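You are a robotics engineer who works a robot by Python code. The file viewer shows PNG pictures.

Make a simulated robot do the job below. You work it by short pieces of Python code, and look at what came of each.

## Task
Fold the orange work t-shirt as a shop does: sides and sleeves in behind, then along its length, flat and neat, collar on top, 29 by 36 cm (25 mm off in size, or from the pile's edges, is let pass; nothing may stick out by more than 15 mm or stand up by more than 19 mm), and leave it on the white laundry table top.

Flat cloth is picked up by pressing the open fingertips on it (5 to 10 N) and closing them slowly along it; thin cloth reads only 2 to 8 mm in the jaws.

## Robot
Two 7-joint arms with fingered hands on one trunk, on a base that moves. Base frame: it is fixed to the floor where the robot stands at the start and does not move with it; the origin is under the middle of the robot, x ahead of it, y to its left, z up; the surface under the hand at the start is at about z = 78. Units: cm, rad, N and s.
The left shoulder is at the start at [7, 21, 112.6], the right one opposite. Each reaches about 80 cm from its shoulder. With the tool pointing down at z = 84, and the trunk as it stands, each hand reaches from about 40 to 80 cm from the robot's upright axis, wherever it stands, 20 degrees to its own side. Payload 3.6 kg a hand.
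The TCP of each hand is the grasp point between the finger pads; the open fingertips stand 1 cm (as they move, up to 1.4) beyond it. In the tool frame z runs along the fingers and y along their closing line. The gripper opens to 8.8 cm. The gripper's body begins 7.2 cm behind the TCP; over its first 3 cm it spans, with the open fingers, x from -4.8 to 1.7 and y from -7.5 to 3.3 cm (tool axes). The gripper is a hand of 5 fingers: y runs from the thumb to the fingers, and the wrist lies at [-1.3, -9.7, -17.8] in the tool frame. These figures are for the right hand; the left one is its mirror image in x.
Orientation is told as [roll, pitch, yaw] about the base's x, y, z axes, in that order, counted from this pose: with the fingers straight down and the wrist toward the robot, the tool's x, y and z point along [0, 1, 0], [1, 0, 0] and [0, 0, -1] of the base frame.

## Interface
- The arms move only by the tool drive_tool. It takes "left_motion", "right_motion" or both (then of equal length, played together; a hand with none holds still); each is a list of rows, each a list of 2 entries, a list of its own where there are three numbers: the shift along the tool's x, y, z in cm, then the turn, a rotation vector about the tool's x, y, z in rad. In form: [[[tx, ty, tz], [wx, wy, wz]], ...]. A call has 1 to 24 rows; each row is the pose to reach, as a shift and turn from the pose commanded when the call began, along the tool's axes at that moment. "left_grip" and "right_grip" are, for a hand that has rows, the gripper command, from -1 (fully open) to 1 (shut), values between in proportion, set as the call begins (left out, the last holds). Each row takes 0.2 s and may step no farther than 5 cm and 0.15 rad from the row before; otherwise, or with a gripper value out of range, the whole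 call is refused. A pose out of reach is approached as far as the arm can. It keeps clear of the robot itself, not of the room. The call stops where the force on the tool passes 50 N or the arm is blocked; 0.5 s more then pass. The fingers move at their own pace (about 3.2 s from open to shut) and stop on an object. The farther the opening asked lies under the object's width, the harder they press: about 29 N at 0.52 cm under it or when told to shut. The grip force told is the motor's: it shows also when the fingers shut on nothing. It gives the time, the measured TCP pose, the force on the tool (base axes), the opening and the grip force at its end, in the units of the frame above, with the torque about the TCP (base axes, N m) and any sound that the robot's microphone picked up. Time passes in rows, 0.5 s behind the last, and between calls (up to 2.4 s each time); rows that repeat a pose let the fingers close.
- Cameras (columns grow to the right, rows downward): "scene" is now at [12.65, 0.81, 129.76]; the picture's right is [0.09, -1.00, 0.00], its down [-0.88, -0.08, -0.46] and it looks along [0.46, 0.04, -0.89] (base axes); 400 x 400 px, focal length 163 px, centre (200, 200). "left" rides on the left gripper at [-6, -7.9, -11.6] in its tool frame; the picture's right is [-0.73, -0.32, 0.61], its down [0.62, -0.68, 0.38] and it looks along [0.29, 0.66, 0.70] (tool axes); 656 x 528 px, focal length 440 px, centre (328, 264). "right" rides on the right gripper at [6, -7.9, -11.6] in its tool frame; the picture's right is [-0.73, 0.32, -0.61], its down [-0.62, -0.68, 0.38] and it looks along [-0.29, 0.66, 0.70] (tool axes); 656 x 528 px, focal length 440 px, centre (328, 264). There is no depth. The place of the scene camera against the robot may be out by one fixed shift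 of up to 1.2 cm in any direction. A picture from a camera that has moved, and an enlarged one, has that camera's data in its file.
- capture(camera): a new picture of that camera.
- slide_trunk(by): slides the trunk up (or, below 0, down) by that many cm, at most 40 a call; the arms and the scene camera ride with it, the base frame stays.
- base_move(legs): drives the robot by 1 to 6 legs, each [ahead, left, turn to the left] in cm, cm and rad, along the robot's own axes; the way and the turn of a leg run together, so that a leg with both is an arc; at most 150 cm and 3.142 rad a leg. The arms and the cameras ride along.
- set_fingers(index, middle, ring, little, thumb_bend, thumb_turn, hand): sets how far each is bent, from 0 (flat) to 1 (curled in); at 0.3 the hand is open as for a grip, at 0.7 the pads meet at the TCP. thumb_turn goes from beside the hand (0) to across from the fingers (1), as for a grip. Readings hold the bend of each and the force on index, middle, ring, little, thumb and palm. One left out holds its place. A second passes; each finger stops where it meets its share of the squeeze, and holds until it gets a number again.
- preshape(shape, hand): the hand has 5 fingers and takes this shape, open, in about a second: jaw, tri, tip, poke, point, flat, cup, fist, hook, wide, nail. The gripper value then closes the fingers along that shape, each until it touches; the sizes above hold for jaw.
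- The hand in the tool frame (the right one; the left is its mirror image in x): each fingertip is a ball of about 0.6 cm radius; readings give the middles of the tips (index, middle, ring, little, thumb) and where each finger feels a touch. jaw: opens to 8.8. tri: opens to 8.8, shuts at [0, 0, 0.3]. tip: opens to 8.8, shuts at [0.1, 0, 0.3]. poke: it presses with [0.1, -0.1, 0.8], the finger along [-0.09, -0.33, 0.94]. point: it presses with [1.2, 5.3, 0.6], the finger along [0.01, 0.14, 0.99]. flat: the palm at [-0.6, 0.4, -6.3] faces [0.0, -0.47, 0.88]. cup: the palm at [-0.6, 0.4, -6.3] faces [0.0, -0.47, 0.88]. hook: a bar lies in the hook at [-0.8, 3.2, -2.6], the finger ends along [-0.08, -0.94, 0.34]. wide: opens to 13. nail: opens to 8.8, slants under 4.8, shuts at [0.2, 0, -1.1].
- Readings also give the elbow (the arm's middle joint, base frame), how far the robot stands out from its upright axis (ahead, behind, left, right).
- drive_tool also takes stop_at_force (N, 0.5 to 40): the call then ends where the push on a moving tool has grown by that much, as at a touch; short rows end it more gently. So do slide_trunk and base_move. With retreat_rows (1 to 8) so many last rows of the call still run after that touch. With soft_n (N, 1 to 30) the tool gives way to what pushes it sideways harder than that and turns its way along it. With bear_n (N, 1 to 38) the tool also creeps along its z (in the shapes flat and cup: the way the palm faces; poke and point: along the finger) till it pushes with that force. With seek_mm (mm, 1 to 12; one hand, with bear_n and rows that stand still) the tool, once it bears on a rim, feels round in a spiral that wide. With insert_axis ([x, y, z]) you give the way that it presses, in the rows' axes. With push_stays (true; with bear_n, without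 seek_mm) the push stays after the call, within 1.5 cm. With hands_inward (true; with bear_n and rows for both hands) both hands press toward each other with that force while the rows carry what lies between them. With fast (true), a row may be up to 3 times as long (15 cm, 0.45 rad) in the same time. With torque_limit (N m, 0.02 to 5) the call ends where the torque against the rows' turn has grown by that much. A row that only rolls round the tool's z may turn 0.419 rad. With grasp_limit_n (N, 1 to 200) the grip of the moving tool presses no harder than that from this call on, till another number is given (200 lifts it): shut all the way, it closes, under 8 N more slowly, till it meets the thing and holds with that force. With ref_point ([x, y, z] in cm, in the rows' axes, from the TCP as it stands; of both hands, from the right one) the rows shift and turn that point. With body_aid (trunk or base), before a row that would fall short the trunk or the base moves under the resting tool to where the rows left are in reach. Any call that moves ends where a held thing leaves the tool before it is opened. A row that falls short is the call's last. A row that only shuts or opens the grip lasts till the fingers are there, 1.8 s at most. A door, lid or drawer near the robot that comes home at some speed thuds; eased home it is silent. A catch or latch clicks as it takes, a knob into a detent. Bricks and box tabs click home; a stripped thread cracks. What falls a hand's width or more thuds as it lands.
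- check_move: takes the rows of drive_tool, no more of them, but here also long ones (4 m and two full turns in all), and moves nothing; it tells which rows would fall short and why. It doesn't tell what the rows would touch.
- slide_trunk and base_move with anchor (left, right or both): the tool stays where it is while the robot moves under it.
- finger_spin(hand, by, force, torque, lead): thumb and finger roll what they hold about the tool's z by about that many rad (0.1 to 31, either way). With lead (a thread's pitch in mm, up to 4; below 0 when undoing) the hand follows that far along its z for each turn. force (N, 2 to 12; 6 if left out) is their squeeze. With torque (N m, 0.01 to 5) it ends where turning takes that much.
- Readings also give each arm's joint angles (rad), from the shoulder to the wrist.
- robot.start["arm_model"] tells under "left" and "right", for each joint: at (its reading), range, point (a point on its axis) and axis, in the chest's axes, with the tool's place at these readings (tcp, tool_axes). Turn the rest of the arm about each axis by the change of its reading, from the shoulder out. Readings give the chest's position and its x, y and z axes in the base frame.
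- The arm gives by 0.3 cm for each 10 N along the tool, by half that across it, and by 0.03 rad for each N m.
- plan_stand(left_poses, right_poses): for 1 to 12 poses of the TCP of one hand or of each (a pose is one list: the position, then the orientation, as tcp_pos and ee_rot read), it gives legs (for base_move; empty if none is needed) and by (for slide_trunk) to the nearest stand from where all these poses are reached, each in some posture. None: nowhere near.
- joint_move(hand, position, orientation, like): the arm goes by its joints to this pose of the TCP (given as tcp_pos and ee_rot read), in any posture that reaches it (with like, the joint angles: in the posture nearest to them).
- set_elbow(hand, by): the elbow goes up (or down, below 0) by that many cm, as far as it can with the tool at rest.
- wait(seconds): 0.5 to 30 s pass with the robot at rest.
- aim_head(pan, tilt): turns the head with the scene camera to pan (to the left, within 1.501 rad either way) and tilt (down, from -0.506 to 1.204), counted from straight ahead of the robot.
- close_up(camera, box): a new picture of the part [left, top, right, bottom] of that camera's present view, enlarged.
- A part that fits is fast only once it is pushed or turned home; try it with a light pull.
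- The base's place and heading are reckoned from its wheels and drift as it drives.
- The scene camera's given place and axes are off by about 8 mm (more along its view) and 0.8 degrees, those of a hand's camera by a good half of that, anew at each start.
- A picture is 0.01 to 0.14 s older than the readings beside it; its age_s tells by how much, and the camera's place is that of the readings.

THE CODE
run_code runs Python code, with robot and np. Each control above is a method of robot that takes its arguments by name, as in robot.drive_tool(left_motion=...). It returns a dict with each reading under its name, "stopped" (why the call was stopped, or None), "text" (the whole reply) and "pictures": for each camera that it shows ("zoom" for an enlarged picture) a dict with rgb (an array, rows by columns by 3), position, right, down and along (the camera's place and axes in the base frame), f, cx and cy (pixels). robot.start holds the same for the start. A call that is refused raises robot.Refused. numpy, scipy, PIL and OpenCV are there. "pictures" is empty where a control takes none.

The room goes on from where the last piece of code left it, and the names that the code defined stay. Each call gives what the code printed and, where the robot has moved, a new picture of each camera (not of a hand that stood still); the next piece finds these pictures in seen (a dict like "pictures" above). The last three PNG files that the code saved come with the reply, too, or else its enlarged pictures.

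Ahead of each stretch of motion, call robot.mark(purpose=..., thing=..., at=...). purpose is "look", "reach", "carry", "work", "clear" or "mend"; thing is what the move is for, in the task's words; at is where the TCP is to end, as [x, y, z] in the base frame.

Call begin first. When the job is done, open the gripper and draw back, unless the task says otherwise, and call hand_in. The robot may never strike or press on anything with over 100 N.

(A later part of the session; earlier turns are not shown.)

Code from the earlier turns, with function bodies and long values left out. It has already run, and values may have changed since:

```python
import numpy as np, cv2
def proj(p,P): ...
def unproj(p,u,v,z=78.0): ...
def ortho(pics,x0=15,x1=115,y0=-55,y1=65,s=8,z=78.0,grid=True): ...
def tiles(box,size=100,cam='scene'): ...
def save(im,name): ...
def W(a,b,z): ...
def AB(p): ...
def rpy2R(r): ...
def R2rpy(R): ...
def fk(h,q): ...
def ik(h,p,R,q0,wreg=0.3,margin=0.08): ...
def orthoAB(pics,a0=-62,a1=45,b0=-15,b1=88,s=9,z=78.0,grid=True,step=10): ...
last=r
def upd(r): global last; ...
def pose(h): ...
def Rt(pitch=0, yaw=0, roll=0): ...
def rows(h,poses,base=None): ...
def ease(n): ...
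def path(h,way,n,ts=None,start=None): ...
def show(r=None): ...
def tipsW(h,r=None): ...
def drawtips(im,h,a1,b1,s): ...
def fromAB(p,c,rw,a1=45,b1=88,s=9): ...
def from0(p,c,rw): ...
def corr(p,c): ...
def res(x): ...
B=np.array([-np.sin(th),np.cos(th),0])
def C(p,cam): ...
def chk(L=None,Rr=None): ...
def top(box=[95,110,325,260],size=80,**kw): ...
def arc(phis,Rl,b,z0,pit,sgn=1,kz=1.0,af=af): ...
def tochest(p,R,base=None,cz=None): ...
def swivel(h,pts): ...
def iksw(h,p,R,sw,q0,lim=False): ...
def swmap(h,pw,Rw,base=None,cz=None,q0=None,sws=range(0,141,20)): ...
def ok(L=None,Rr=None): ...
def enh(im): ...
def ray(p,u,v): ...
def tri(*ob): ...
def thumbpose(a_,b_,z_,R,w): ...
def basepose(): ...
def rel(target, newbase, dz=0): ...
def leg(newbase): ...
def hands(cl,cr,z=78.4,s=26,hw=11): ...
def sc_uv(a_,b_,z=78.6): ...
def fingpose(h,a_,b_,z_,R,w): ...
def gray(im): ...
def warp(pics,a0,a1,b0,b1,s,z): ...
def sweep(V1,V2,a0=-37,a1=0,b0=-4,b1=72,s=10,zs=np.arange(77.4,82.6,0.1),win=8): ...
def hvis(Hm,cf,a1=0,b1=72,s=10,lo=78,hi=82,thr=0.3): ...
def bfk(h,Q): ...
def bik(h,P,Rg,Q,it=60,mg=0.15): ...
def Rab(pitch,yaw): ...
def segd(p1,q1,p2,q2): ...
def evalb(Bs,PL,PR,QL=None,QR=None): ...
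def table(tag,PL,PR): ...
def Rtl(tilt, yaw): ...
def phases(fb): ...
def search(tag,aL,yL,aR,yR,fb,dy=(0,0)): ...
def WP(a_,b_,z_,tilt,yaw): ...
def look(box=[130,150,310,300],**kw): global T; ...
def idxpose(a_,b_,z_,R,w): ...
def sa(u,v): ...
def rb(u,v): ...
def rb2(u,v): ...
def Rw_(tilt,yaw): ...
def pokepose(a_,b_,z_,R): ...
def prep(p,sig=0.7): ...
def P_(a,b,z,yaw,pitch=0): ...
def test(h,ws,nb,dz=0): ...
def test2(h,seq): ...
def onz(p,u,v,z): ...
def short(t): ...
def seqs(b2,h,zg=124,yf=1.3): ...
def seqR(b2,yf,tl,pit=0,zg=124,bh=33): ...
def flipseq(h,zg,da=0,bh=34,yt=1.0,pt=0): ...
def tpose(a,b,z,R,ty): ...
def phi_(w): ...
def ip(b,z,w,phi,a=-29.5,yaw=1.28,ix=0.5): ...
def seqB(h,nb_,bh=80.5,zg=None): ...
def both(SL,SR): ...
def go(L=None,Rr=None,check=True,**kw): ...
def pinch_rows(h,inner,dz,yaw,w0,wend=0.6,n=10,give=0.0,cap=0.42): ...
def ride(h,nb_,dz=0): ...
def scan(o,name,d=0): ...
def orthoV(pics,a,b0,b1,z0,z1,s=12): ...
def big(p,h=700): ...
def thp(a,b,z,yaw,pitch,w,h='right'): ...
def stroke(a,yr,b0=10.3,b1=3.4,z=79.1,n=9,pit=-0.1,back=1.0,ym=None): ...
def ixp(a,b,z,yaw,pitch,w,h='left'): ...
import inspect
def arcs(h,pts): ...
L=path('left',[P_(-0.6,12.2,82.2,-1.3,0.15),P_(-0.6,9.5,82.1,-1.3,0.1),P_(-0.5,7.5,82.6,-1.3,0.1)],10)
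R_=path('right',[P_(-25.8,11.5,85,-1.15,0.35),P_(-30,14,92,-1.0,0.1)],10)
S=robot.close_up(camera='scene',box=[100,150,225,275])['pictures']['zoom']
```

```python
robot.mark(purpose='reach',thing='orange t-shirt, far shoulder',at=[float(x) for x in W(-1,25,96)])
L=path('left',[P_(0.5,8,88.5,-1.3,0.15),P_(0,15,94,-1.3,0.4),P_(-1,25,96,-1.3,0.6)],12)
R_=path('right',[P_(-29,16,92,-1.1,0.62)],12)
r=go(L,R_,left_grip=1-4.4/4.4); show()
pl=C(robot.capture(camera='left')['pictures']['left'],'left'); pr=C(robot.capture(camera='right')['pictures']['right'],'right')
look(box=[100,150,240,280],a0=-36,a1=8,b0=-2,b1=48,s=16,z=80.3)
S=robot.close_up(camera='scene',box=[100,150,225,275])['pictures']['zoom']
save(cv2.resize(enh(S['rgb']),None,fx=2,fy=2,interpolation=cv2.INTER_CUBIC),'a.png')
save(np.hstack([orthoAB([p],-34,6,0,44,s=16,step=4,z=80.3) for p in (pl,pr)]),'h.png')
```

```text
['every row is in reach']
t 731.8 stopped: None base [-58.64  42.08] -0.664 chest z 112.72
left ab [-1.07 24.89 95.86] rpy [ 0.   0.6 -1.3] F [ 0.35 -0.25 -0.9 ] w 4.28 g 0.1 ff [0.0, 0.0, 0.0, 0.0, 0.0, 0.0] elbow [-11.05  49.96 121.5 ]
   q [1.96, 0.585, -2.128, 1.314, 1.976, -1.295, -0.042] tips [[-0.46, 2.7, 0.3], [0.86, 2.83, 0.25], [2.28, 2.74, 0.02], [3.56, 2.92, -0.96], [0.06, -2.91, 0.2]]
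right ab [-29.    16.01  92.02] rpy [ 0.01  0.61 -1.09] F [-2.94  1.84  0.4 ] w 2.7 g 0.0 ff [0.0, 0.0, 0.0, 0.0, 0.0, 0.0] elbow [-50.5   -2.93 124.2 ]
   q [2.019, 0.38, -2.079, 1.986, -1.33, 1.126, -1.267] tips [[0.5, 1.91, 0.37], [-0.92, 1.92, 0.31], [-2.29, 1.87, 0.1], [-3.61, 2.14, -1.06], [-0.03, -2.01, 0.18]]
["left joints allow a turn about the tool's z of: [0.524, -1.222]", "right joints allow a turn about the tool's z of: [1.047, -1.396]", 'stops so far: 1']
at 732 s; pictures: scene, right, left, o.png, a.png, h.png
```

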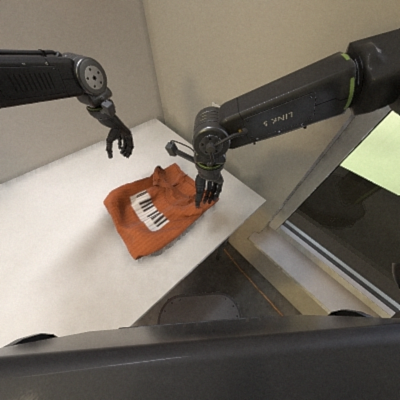

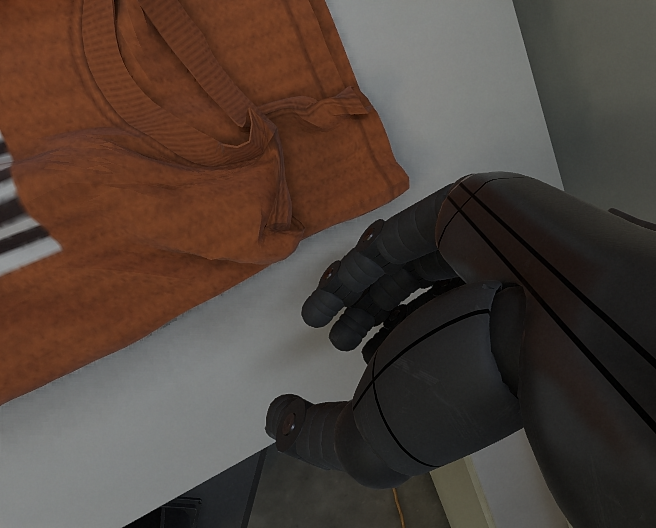

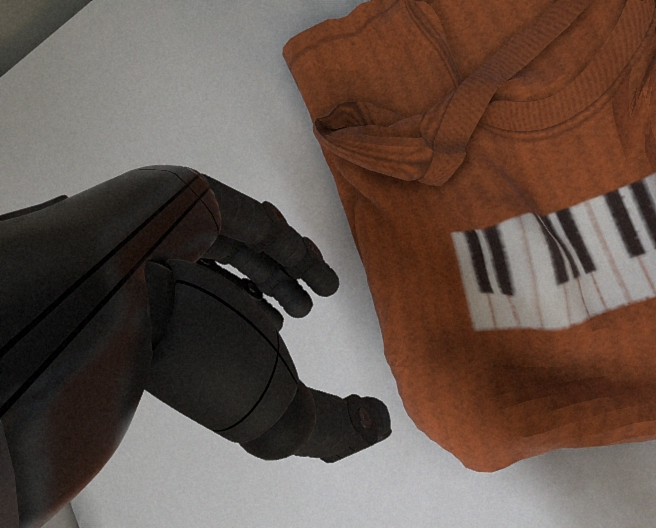

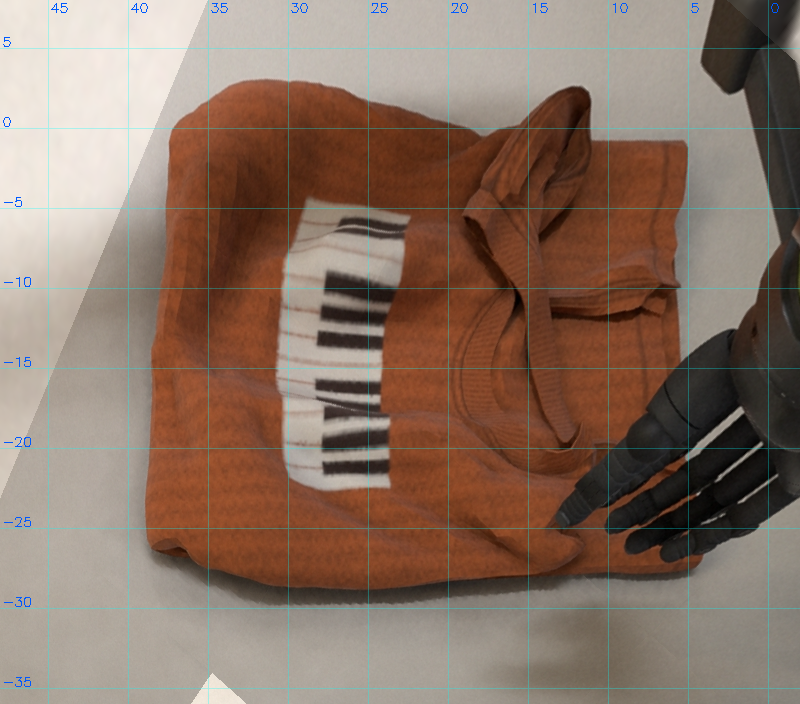

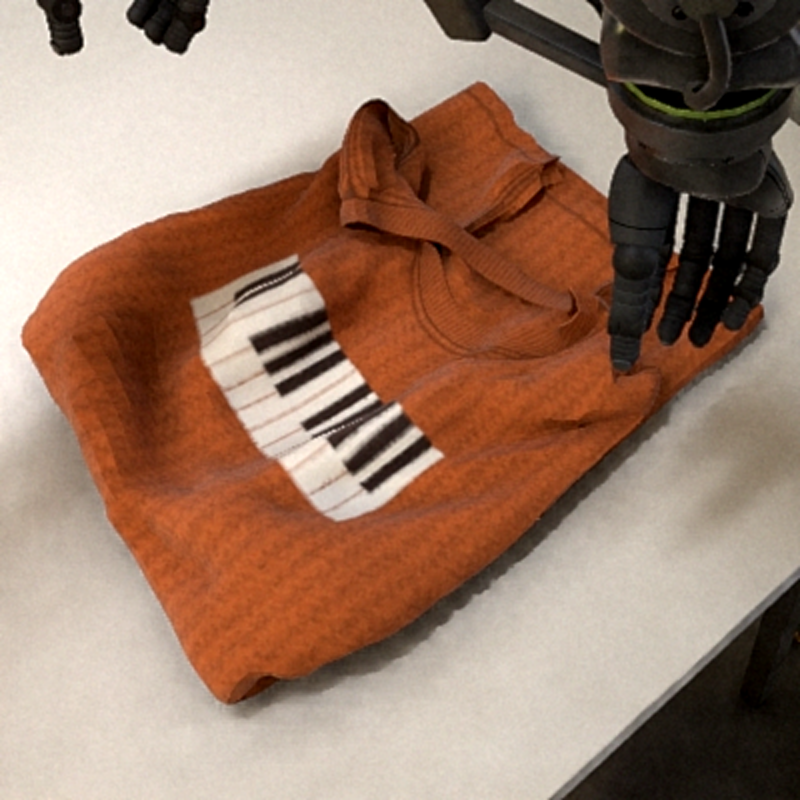

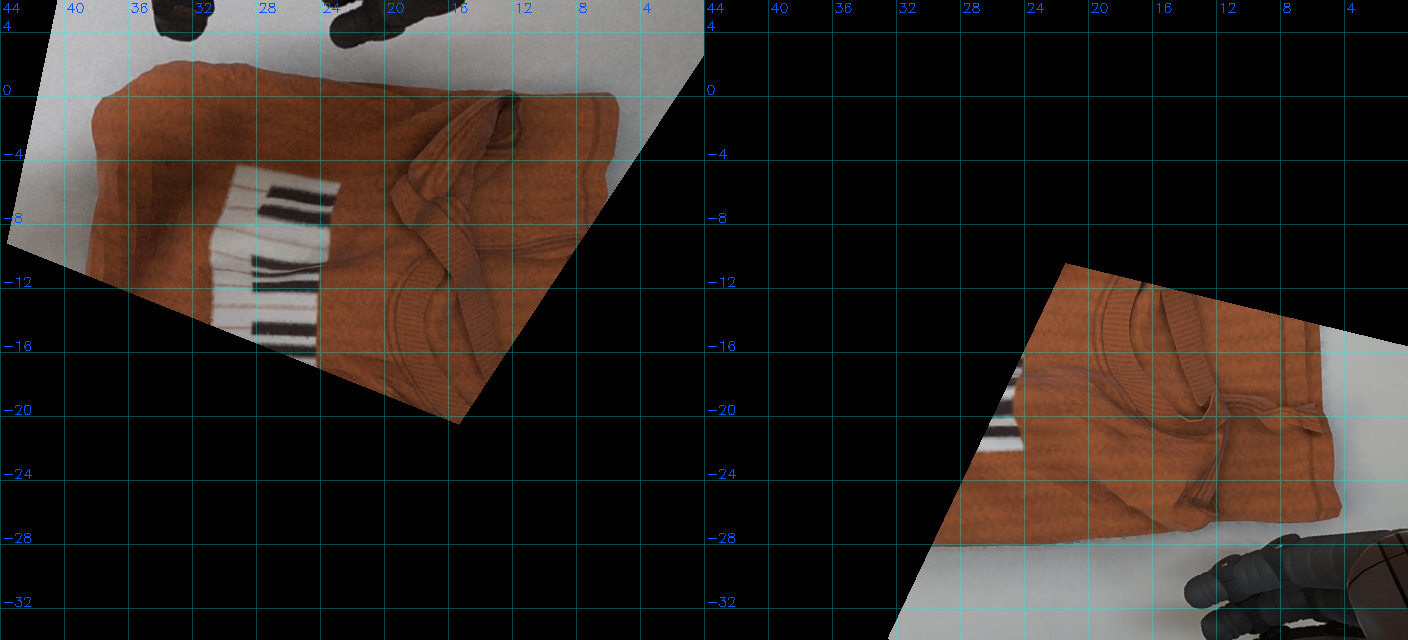

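```python
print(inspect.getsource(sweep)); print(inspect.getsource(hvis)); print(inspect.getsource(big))
Sc=C(S,'scene')
for nm,(u,v),(x,y) in [('print far bottom',(191,301),(476,331)),('print far top',(297,254),(452,233)),('collar far tip',(343,225),(438,186)),('far shoulder corner',(378,99),(315,124)),('far crest corner',(22,333),(485,472)),('hem far corner',(478,82),(284,50)),('pleat bottom',(205,350),(560,328))]:
    print(nm,tri((Sc,u/2,v/2),(pl,x,y)))
for nm,(u,v),(x,y) in [('print near top',(444,454),(62,250)),('collar near tip',(575,292),(251,108)),('near shoulder',(660,375),(299,240))]:
    print(nm,tri((Sc,u/2,v/2),(pr,x,y)))
ZL=robot.close_up(camera='left',box=[356,288,656,528])['pictures']['zoom']
save(enh(ZL['rgb']),'a.png')
ZL2=robot.close_up(camera='left',box=[280,20,560,245])['pictures']['zoom']
save(enh(ZL2['rgb']),'b.png')
```

```text
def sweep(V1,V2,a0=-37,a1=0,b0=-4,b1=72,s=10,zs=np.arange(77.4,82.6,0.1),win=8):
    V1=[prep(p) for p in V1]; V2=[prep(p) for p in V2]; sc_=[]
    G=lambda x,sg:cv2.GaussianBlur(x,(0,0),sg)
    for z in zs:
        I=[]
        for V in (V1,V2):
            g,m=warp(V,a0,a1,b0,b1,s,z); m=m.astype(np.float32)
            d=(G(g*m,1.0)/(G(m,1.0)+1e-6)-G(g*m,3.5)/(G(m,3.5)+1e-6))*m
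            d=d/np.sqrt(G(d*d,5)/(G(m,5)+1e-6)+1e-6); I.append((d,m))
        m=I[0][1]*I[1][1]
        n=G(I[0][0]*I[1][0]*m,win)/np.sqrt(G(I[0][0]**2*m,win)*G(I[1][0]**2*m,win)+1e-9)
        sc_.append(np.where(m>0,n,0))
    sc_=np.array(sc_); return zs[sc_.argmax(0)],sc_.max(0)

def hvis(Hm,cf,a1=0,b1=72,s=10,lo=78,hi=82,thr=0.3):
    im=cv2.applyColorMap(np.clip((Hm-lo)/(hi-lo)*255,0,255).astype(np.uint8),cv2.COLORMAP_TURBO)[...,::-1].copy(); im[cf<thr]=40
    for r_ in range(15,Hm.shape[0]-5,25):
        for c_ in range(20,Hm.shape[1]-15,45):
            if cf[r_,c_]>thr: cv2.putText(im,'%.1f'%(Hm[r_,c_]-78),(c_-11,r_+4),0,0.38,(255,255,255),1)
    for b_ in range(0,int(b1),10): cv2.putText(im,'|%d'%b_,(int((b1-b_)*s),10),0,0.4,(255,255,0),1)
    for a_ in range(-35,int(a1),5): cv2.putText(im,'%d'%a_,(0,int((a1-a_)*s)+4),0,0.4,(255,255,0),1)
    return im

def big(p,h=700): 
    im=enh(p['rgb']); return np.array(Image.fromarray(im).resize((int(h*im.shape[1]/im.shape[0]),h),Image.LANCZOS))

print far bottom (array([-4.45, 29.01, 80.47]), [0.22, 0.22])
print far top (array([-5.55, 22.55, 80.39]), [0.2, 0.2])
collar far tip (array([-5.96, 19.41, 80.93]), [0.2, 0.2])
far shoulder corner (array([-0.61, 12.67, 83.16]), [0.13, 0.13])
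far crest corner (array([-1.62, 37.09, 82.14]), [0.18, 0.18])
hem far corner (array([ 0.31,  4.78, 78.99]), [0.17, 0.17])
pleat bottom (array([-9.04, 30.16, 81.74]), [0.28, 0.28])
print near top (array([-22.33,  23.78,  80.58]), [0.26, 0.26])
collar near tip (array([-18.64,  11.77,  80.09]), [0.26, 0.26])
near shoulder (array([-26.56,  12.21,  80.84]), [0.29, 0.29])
at 732 s; pictures: a.png, b.png
```

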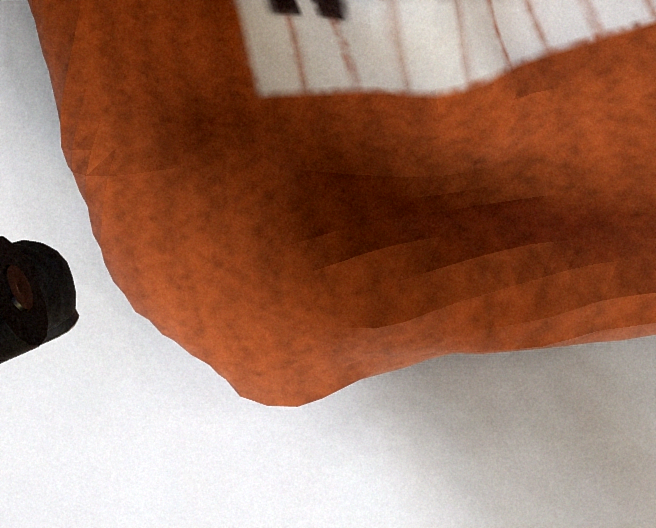

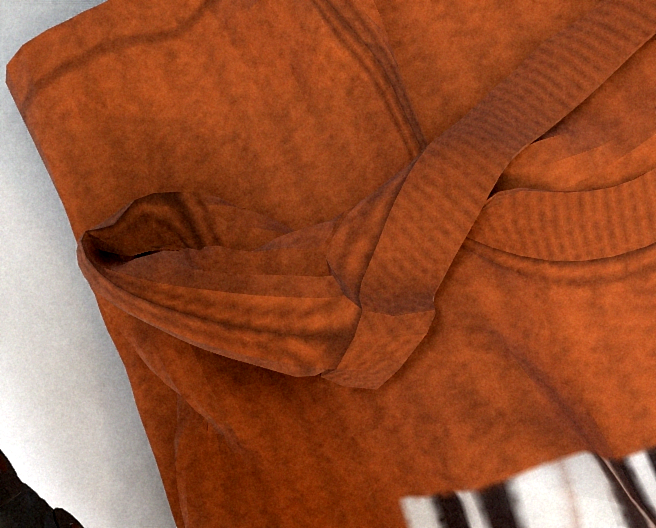

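```python
w=8.0
A1=thp(-4.3,23.3,84.5,-1.35,-0.2,w); A2=thp(-4.4,22.0,81.25,-1.35,-0.3,w); A3=thp(-4.4,10.3,81.2,-1.35,-0.3,w)
print([AB(p[0]).round(1) for p in (A1,A2,A3)])
robot.mark(purpose='reach',thing='orange t-shirt, far shoulder',at=[float(x) for x in A2[0]])
L=path('left',[A1,A2],12)
r=go(L,left_grip=1-w/4.4); show(); print([AB(t).round(1) for t in tipsW('left')])
S=robot.close_up(camera='scene',box=[100,150,225,275])['pictures']['zoom']
save(cv2.resize(enh(S['rgb']),None,fx=2,fy=2,interpolation=cv2.INTER_CUBIC),'a.png')
```

```text
[array([-3.3, 18.9, 85.7]), array([-3.4, 17.7, 82.9]), array([-3.4,  6. , 82.9])]
['every row is in reach']
t 734.8 stopped: None base [-58.64  42.08] -0.664 chest z 112.62
left ab [-3.39 17.77 82.95] rpy [-0.   -0.3  -1.35] F [ 0.44  0.38 -0.7 ] w 8.07 g 0.0 ff [0.1, 0.0, 0.1, 0.0, 0.1, 0.0] elbow [-10.04  58.54 109.6 ]
   q [1.475, 0.895, -1.934, 1.705, 0.864, -0.243, 0.663] tips [[-0.57, 4.57, 0.33], [0.92, 4.61, 0.3], [2.26, 4.6, 0.11], [3.64, 4.47, -1.4], [-0.04, -4.76, 0.18]]
right ab [-28.99  16.04  92.02] rpy [ 0.01  0.61 -1.09] F [-3.06  1.92  0.8 ] w 2.7 g 0.0 ff [0.0, 0.0, 0.0, 0.0, 0.1, 0.0] elbow [-50.5   -2.93 124.1 ]
   q [2.019, 0.382, -2.077, 1.984, -1.326, 1.127, -1.269] tips [[0.5, 1.91, 0.37], [-0.92, 1.92, 0.31], [-2.29, 1.87, 0.1], [-3.61, 2.14, -1.06], [-0.03, -2.01, 0.18]]
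["left joints allow a turn about the tool's z of: [0.0, -3.142]", 'stops so far: 1']
[array([-3. , 13.3, 84. ]), array([-1.5, 13.6, 84. ]), array([-0.2, 14. , 84.2]), array([ 1. , 14.8, 85.6]), array([-4.4, 22.1, 81.4])]
at 735 s; pictures: scene, left, a.png
```

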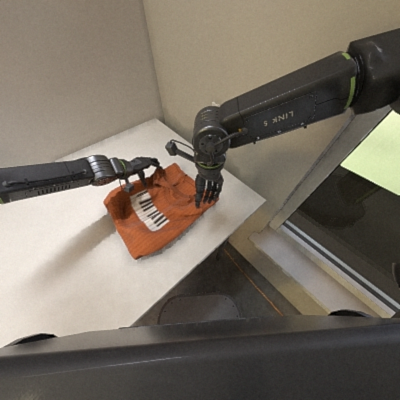

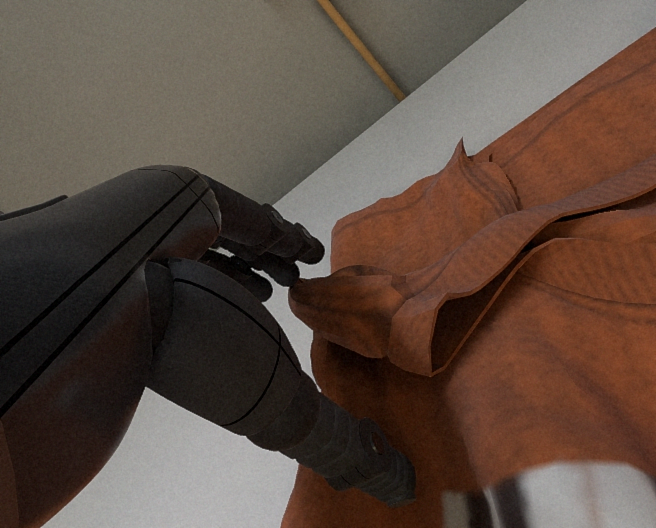

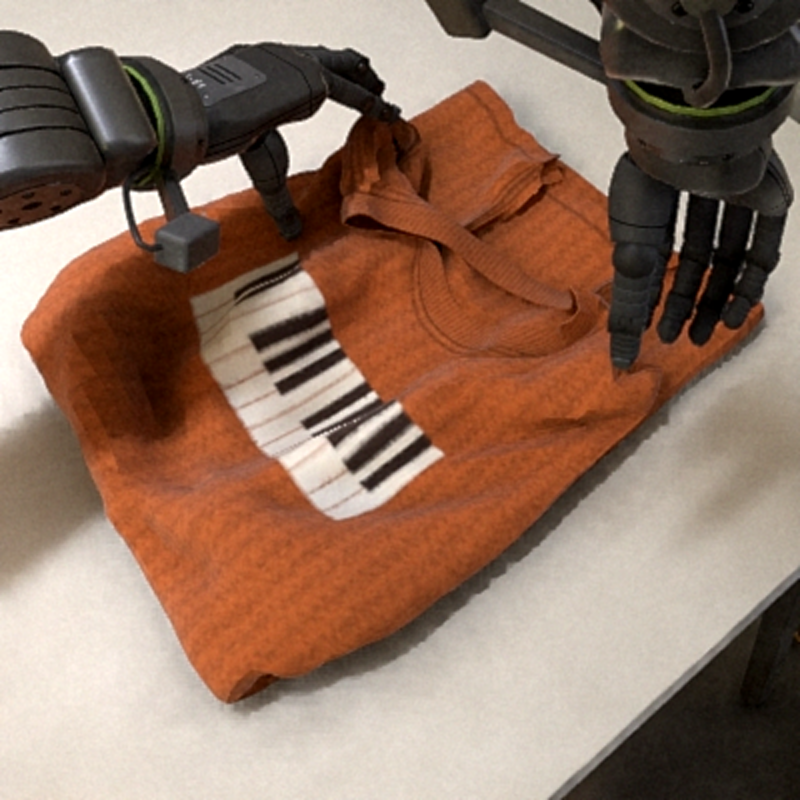

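```python
B=B  # table axes stay as they are
P1=thp(-4.0,19.5,80.85,-1.35,-0.3,w); P2=thp(-4.0,16,81.1,-1.35,-0.3,w); P3=thp(-4.2,12.5,81.1,-1.35,-0.25,w); P4=thp(-4.4,8.5,81.0,-1.35,-0.2,w); P5=thp(-4.4,8.0,84,-1.35,-0.15,w)
robot.mark(purpose='work',thing='orange t-shirt, smooth the collar flat',at=[float(x) for x in P5[0]])
L=path('left',[P1,P2,P3,P4,P5],18)
r=go(L); show()
look(box=[100,150,240,280],a0=-36,a1=8,b0=-2,b1=48,s=16,z=80.3)
S=robot.close_up(camera='scene',box=[100,150,225,275])['pictures']['zoom']
save(cv2.resize(enh(S['rgb']),None,fx=2,fy=2,interpolation=cv2.INTER_CUBIC),'a.png')
```

```text
['every row is in reach']
t 738.7 stopped: None base [-58.64  42.08] -0.664 chest z 112.62
left ab [-3.42  3.42 84.95] rpy [ 0.   -0.15 -1.35] F [ 0.76  0.33 -1.  ] w 8.07 g 0.0 ff [0.1, 0.0, 0.1, 0.0, 0.1, 0.0] elbow [-11.81  42.33 111.8 ]
   q [1.585, 0.363, -2.007, 1.168, 1.614, -0.386, 0.187] tips [[-0.57, 4.57, 0.33], [0.92, 4.61, 0.3], [2.26, 4.6, 0.11], [3.64, 4.47, -1.4], [-0.04, -4.76, 0.18]]
right ab [-29.04  16.    92.02] rpy [ 0.    0.62 -1.09] F [-2.7   2.19  0.6 ] w 2.7 g 0.2 ff [0.1, 0.0, 0.0, 0.1, 0.1, 0.0] elbow [-50.52  -2.83 124.4 ]
   q [2.03, 0.377, -2.087, 1.986, -1.319, 1.119, -1.269] tips [[0.5, 1.91, 0.37], [-0.92, 1.92, 0.31], [-2.29, 1.87, 0.1], [-3.61, 2.14, -1.06], [-0.03, -2.01, 0.18]]
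["left joints allow a turn about the tool's z of: [0.0, 0.0]", 'stops so far: 1']
at 739 s; pictures: scene, left, o.png, a.png
```

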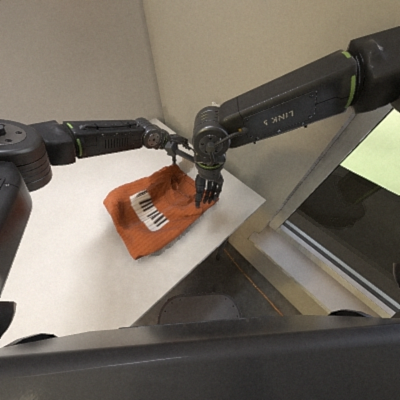

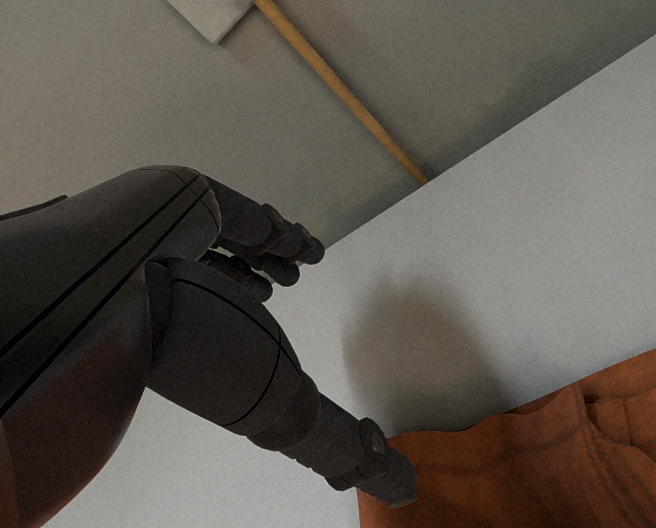

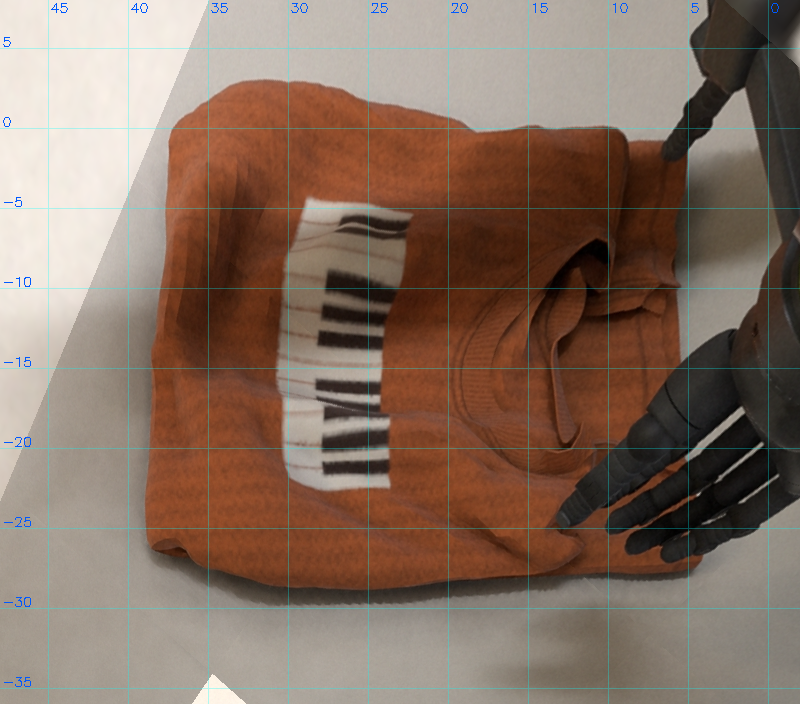

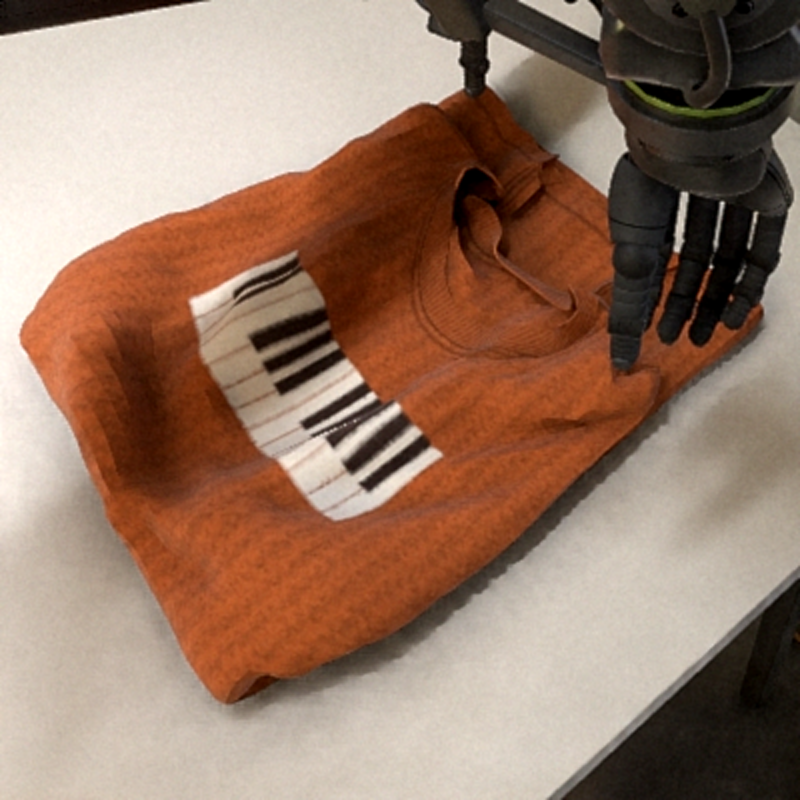

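```python
robot.mark(purpose='reach',thing='orange t-shirt, shoulders',at=[float(x) for x in W(-24.3,14.3,85.5)])
L=path('left',[P_(-2.8,8,87.2,-1.35,0.0),P_(-2.6,12.3,86.5,-1.35,0.1)],8)
R_=path('right',[P_(-24.4,14.3,85.5,-1.3,0.1)],8)
r=go(L,R_,left_grip=1-3.6/4.4,right_grip=1-3.0/4.4); show()
pl=C(robot.capture(camera='left')['pictures']['left'],'left'); pr=C(robot.capture(camera='right')['pictures']['right'],'right')
save(np.hstack([enh(pl['rgb']),enh(pr['rgb'])]),'b.png')
hands((-5,12),(-22,13),z=80.6)
S=robot.close_up(camera='scene',box=[150,150,225,225])['pictures']['zoom']
save(cv2.resize(enh(S['rgb']),None,fx=2,fy=2,interpolation=cv2.INTER_CUBIC),'a.png')
```

```text
['every row is in reach']
t 740.9 stopped: None base [-58.64  42.08] -0.664 chest z 112.76
left ab [-2.59 12.34 86.59] rpy [ 0.    0.1  -1.35] F [ 0.12 -0.08 -1.  ] w 3.67 g 0.2 ff [0.1, 0.0, 0.0, 0.0, 0.0, 0.0] elbow [-10.39  47.23 114.9 ]
   q [1.693, 0.527, -2.019, 1.344, 1.705, -0.679, 0.113] tips [[-0.48, 2.43, 0.3], [0.89, 2.41, 0.32], [2.32, 2.46, 0.1], [3.59, 2.61, -1.03], [-0.04, -2.51, 0.19]]
right ab [-24.36  14.31  85.51] rpy [ 0.    0.1  -1.31] F [-1.3  1.1  0.3] w 3.03 g 0.0 ff [0.0, 0.1, 0.1, 0.0, 0.0, 0.0] elbow [-42.2    5.04 123.6 ]
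   q [1.993, -0.003, -2.257, 1.913, -1.731, 1.234, -0.613] tips [[0.5, 2.12, 0.3], [-0.9, 2.06, 0.28], [-2.29, 2.13, 0.0], [-3.55, 2.29, -1.05], [-0.04, -2.08, 0.18]]
["left joints allow a turn about the tool's z of: [0.873, -1.92]", "right joints allow a turn about the tool's z of: [1.222, -1.92]", 'stops so far: 1']
at 741 s; pictures: scene, right, left, b.png, h.png, a.png
```

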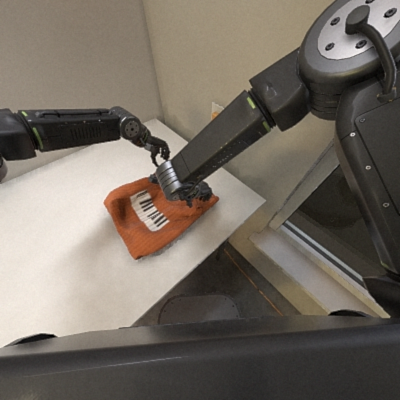

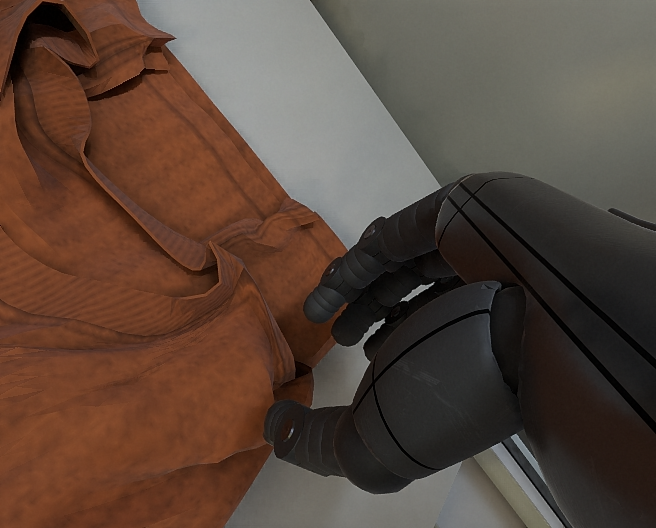

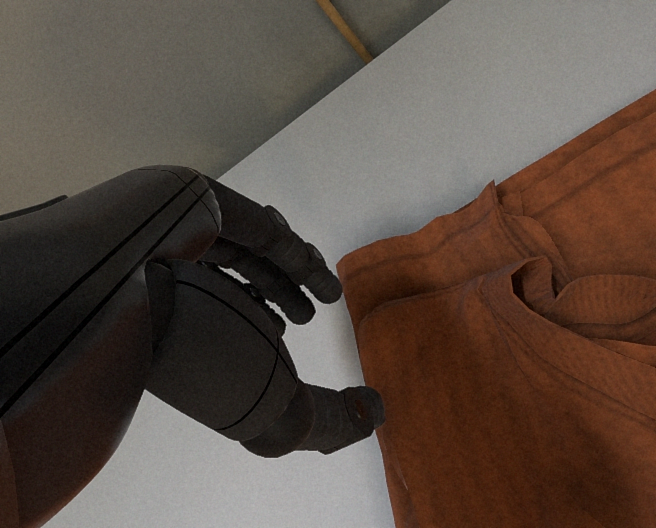

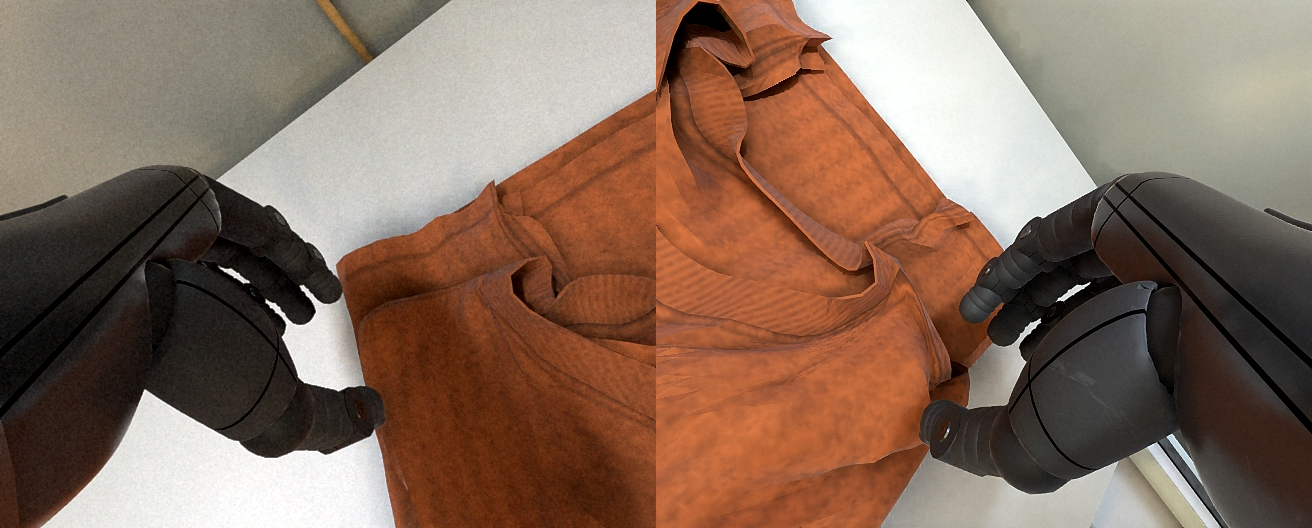

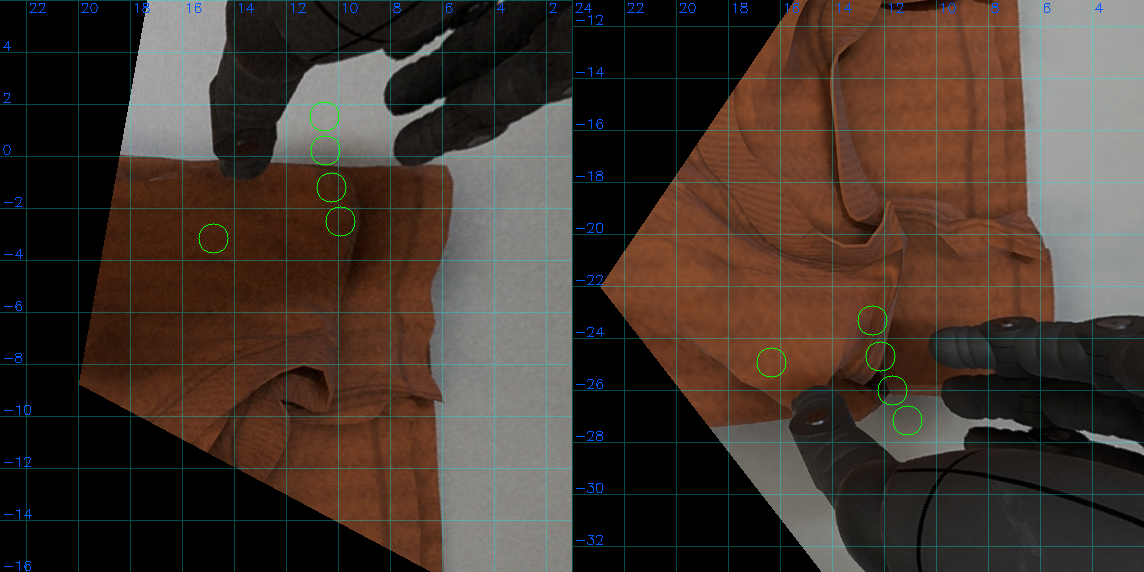

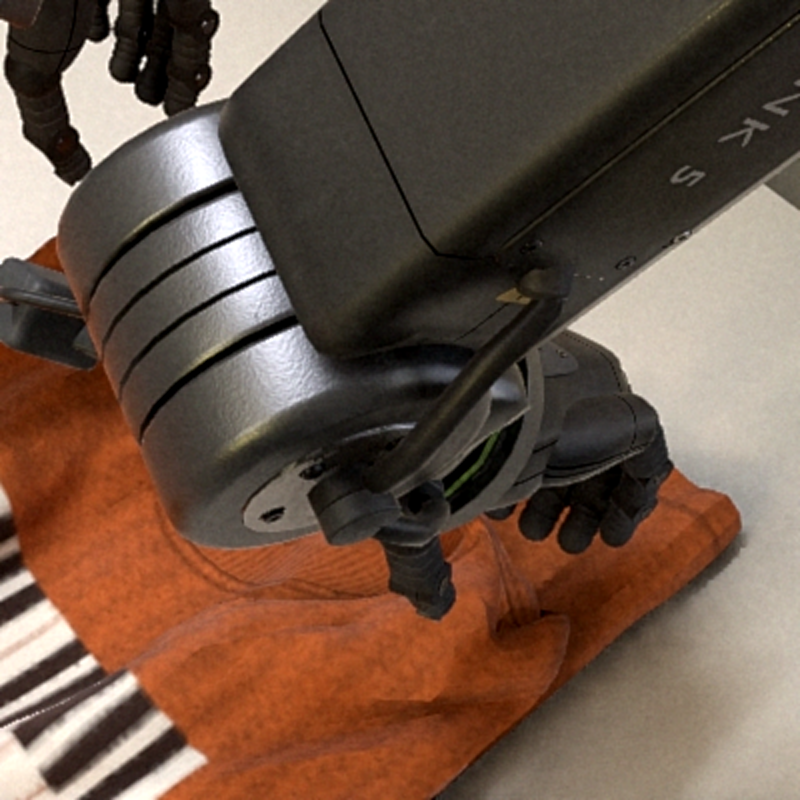

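```python
robot.mark(purpose='reach',thing='orange t-shirt, shoulders',at=[float(x) for x in W(-24.0,15.2,80.4)])
L=path('left',[P_(-2.7,13.1,83.5,-1.35,0.02),P_(-2.7,13.1,80.6,-1.35,0.0)],7)
R_=path('right',[P_(-24.0,15.2,83.3,-1.3,0.02),P_(-24.0,15.2,80.7,-1.3,0.0)],7)
r=go(L,R_,left_grip=1-3.1/4.4); show()
z6=[[[0,0,0],[0,0,0]]]*6
r=upd(robot.drive_tool(left_motion=z6,right_motion=z6,bear_n=3)); show()
hands((-5,12),(-22,13),z=79.8)
```

```text
['every row is in reach']
t 742.9 stopped: None base [-58.64  42.08] -0.664 chest z 112.77
left ab [-2.72 13.14 80.65] rpy [ 0.    0.   -1.35] F [ 0.46  0.28 -0.2 ] w 2.99 g 0.0 ff [0.0, 0.0, 0.0, 0.0, 0.0, 0.0] elbow [-10.05  48.2  112.1 ]
   q [1.6, 0.559, -2.098, 1.379, 1.566, -0.435, 0.195] tips [[-0.56, 2.06, 0.27], [0.9, 2.18, 0.28], [2.26, 2.22, 0.15], [3.62, 2.29, -0.92], [-0.06, -2.18, 0.32]]
right ab [-24.03  15.22  80.66] rpy [-0.   0.  -1.3] F [-0.44  0.84  0.7 ] w 3.03 g 0.1 ff [0.0, 0.0, 0.0, 0.0, 0.0, 0.0] elbow [-40.09   5.19 117.3 ]
   q [1.777, -0.049, -2.234, 1.84, -1.932, 1.407, -0.531] tips [[0.5, 2.12, 0.3], [-0.9, 2.06, 0.28], [-2.29, 2.13, 0.0], [-3.55, 2.29, -1.05], [-0.04, -2.08, 0.18]]
["left joints allow a turn about the tool's z of: [0.0, 0.0]", "right joints allow a turn about the tool's z of: [1.396, -1.92]", 'stops so far: 1']
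t 744.8 stopped: None base [-58.64  42.08] -0.664 chest z 112.77
left ab [-2.69 13.18 79.97] rpy [ 0.    0.   -1.35] F [0.64 0.41 1.6 ] w 3.28 g 0.0 ff [0.1, 0.1, 0.1, 0.0, 0.0, 0.0] elbow [-10.13  48.09 111.7 ]
   q [1.585, 0.553, -2.096, 1.365, 1.56, -0.424, 0.194] tips [[-0.56, 2.06, 0.27], [0.96, 2.17, 0.33], [2.26, 2.22, 0.15], [3.62, 2.29, -0.92], [0.06, -2.22, 0.24]]
right ab [-24.09  15.2   80.34] rpy [-0.   0.  -1.3] F [-0.74  0.79  0.9 ] w 3.03 g 0.0 ff [0.1, 0.1, 0.0, 0.0, 0.0, 0.0] elbow [-40.09   5.19 117.  ]
   q [1.77, -0.051, -2.241, 1.836, -1.937, 1.403, -0.527] tips [[0.5, 2.12, 0.3], [-0.9, 2.06, 0.28], [-2.29, 2.13, 0.0], [-3.55, 2.29, -1.05], [-0.04, -2.08, 0.18]]
["left joints allow a turn about the tool's z of: [0.0, 0.0]", "right joints allow a turn about the tool's z of: [1.396, -2.094]", 'stops so far: 1']
at 745 s; pictures: scene, right, left, h.png
```

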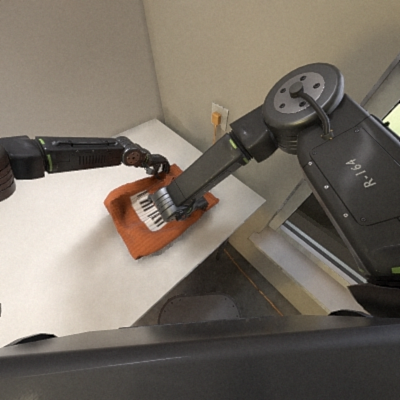

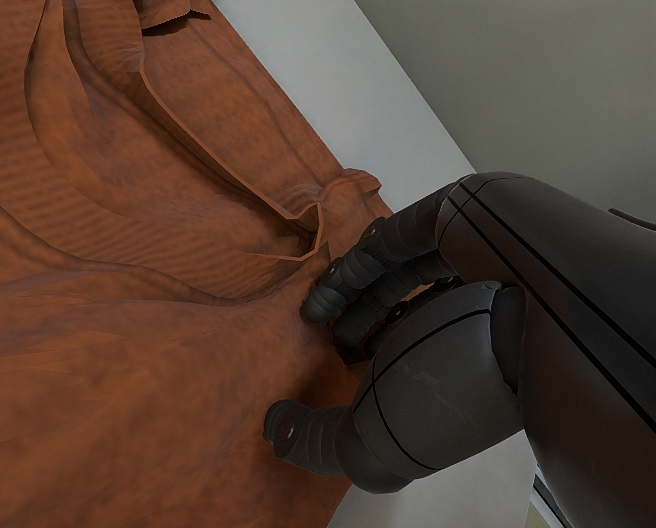

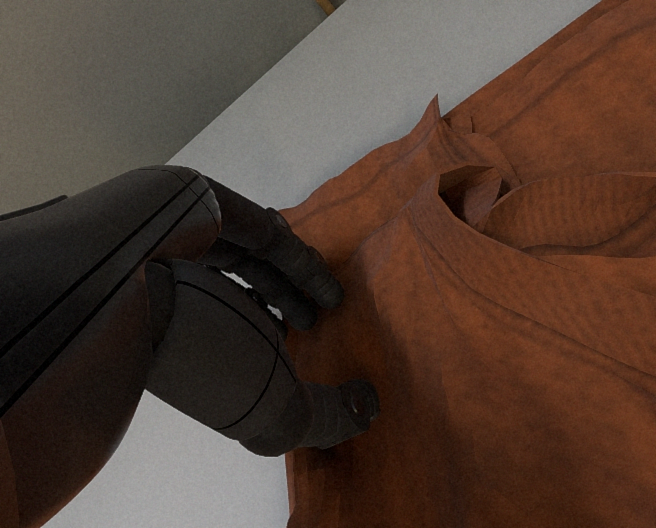

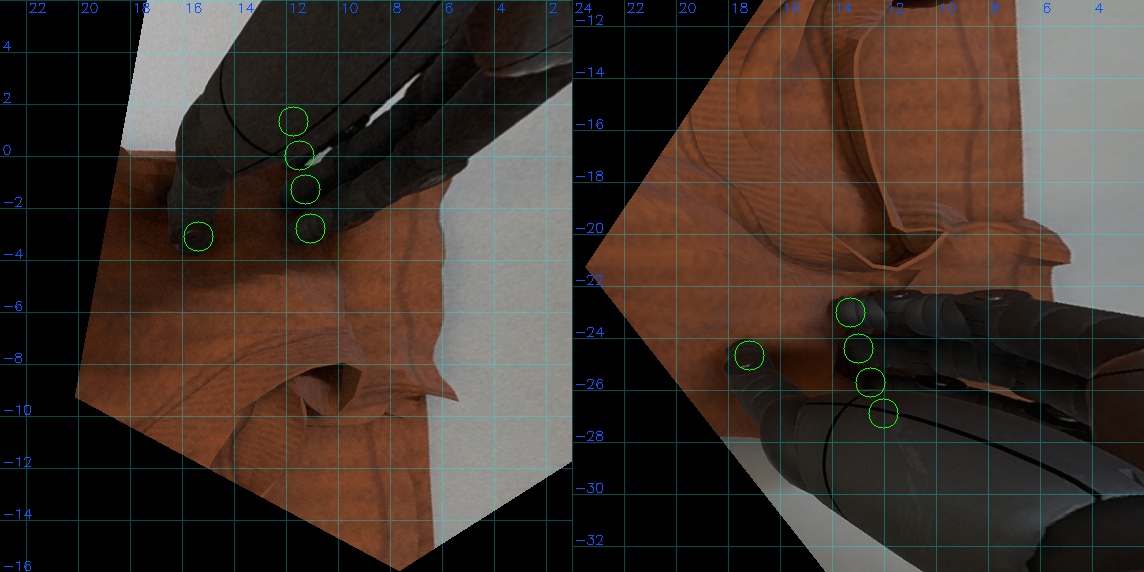

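```python
z8=[[[0,0,0],[0,0,0]]]*9
r=upd(robot.drive_tool(left_motion=z8,right_motion=z8,bear_n=3.5)); show()
z10=[[[0,0,0],[0,0,0]]]*10
if last['right_wrist_force'][2]>2.3:
    r=upd(robot.drive_tool(left_motion=z10,right_motion=z10,bear_n=3.5,left_grip=1,right_grip=1,grasp_limit_n=12)); show()
hands((-5,12),(-22,13),z=79.8)
```

```text
t 747.2 stopped: None base [-58.64  42.08] -0.664 chest z 112.77
left ab [-2.68 13.15 79.86] rpy [ 0.    0.   -1.35] F [0.62 0.51 2.5 ] w 3.21 g 0.0 ff [0.1, 0.0, 0.0, 0.1, 0.1, 0.1] elbow [-10.11  47.99 111.6 ]
   q [1.581, 0.552, -2.096, 1.36, 1.562, -0.424, 0.19] tips [[-0.56, 2.06, 0.27], [0.92, 2.2, 0.35], [2.26, 2.22, 0.15], [3.62, 2.29, -0.92], [0.06, -2.22, 0.24]]
right ab [-24.03  15.19  80.05] rpy [-0.   0.  -1.3] F [-0.76  0.89  1.6 ] w 3.12 g 0.1 ff [0.1, 0.1, 0.0, 0.0, 0.1, 0.1] elbow [-40.01   5.3  116.8 ]
   q [1.763, -0.052, -2.244, 1.829, -1.943, 1.4, -0.527] tips [[0.5, 2.12, 0.3], [-0.9, 2.06, 0.28], [-2.29, 2.13, 0.0], [-3.55, 2.29, -1.05], [0.0, -2.15, 0.26]]
["left joints allow a turn about the tool's z of: [0.0, 0.0]", "right joints allow a turn about the tool's z of: [1.396, -2.094]", 'stops so far: 1']
at 747 s; pictures: scene, h.png
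```

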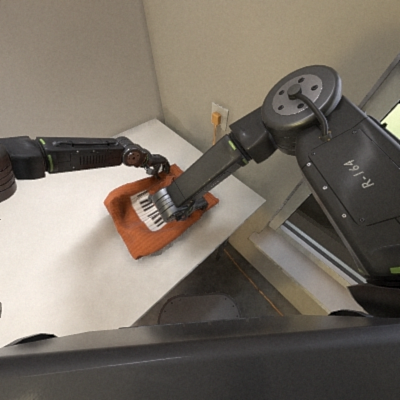

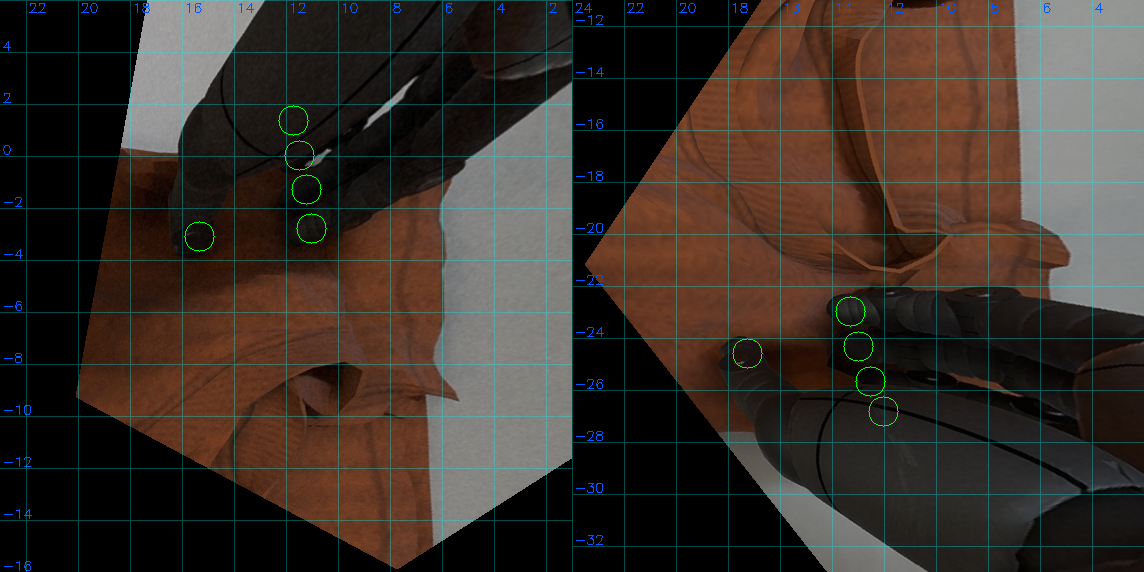

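```python
r=upd(robot.drive_tool(right_motion=[[[0,0,0.1],[0,0,0]]]*5,bear_n=4.2)); print(last['right_wrist_force'],AB(pose('right')[0]))
r=upd(robot.drive_tool(left_motion=z10,right_motion=z10,bear_n=3.5,left_grip=1,right_grip=1,grasp_limit_n=12)); show()
hands((-5,12),(-22,13),z=79.8)
```

```text
[-0.4, 1.2, 2.3] [-24.04  15.16  79.85]
t 752.6 stopped: None base [-58.64  42.08] -0.664 chest z 112.77
left ab [-2.66 13.12 79.89] rpy [ 0.    0.   -1.35] F [0.08 0.72 3.4 ] w 0.0 g 11.7 ff [0.1, 0.1, 0.1, 0.0, 0.0, 0.0] elbow [-10.11  47.99 111.5 ]
   q [1.578, 0.55, -2.091, 1.356, 1.566, -0.426, 0.183] tips [[-0.93, -0.04, 0.25], [0.99, 0.11, 0.37], [2.31, -0.22, 0.0], [3.66, 0.01, -1.01], [0.07, -1.09, 0.39]]
right ab [-24.08  15.21  79.68] rpy [-0.   0.  -1.3] F [-0.58  0.41  3.1 ] w 0.87 g 11.9 ff [0.0, 0.1, 0.1, 0.1, 0.0, 0.0] elbow [-39.91   5.32 116.5 ]
   q [1.752, -0.058, -2.251, 1.822, -1.95, 1.398, -0.524] tips [[0.4, 0.8, 0.31], [-0.83, 1.04, 0.28], [-2.27, 0.51, 0.0], [-3.47, 0.56, -1.02], [0.05, -0.42, -0.02]]
["left joints allow a turn about the tool's z of: [0.0, 0.0]", "right joints allow a turn about the tool's z of: [1.396, -2.094]", 'stops so far: 1']
at 753 s; pictures: scene, right, left, h.png
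```

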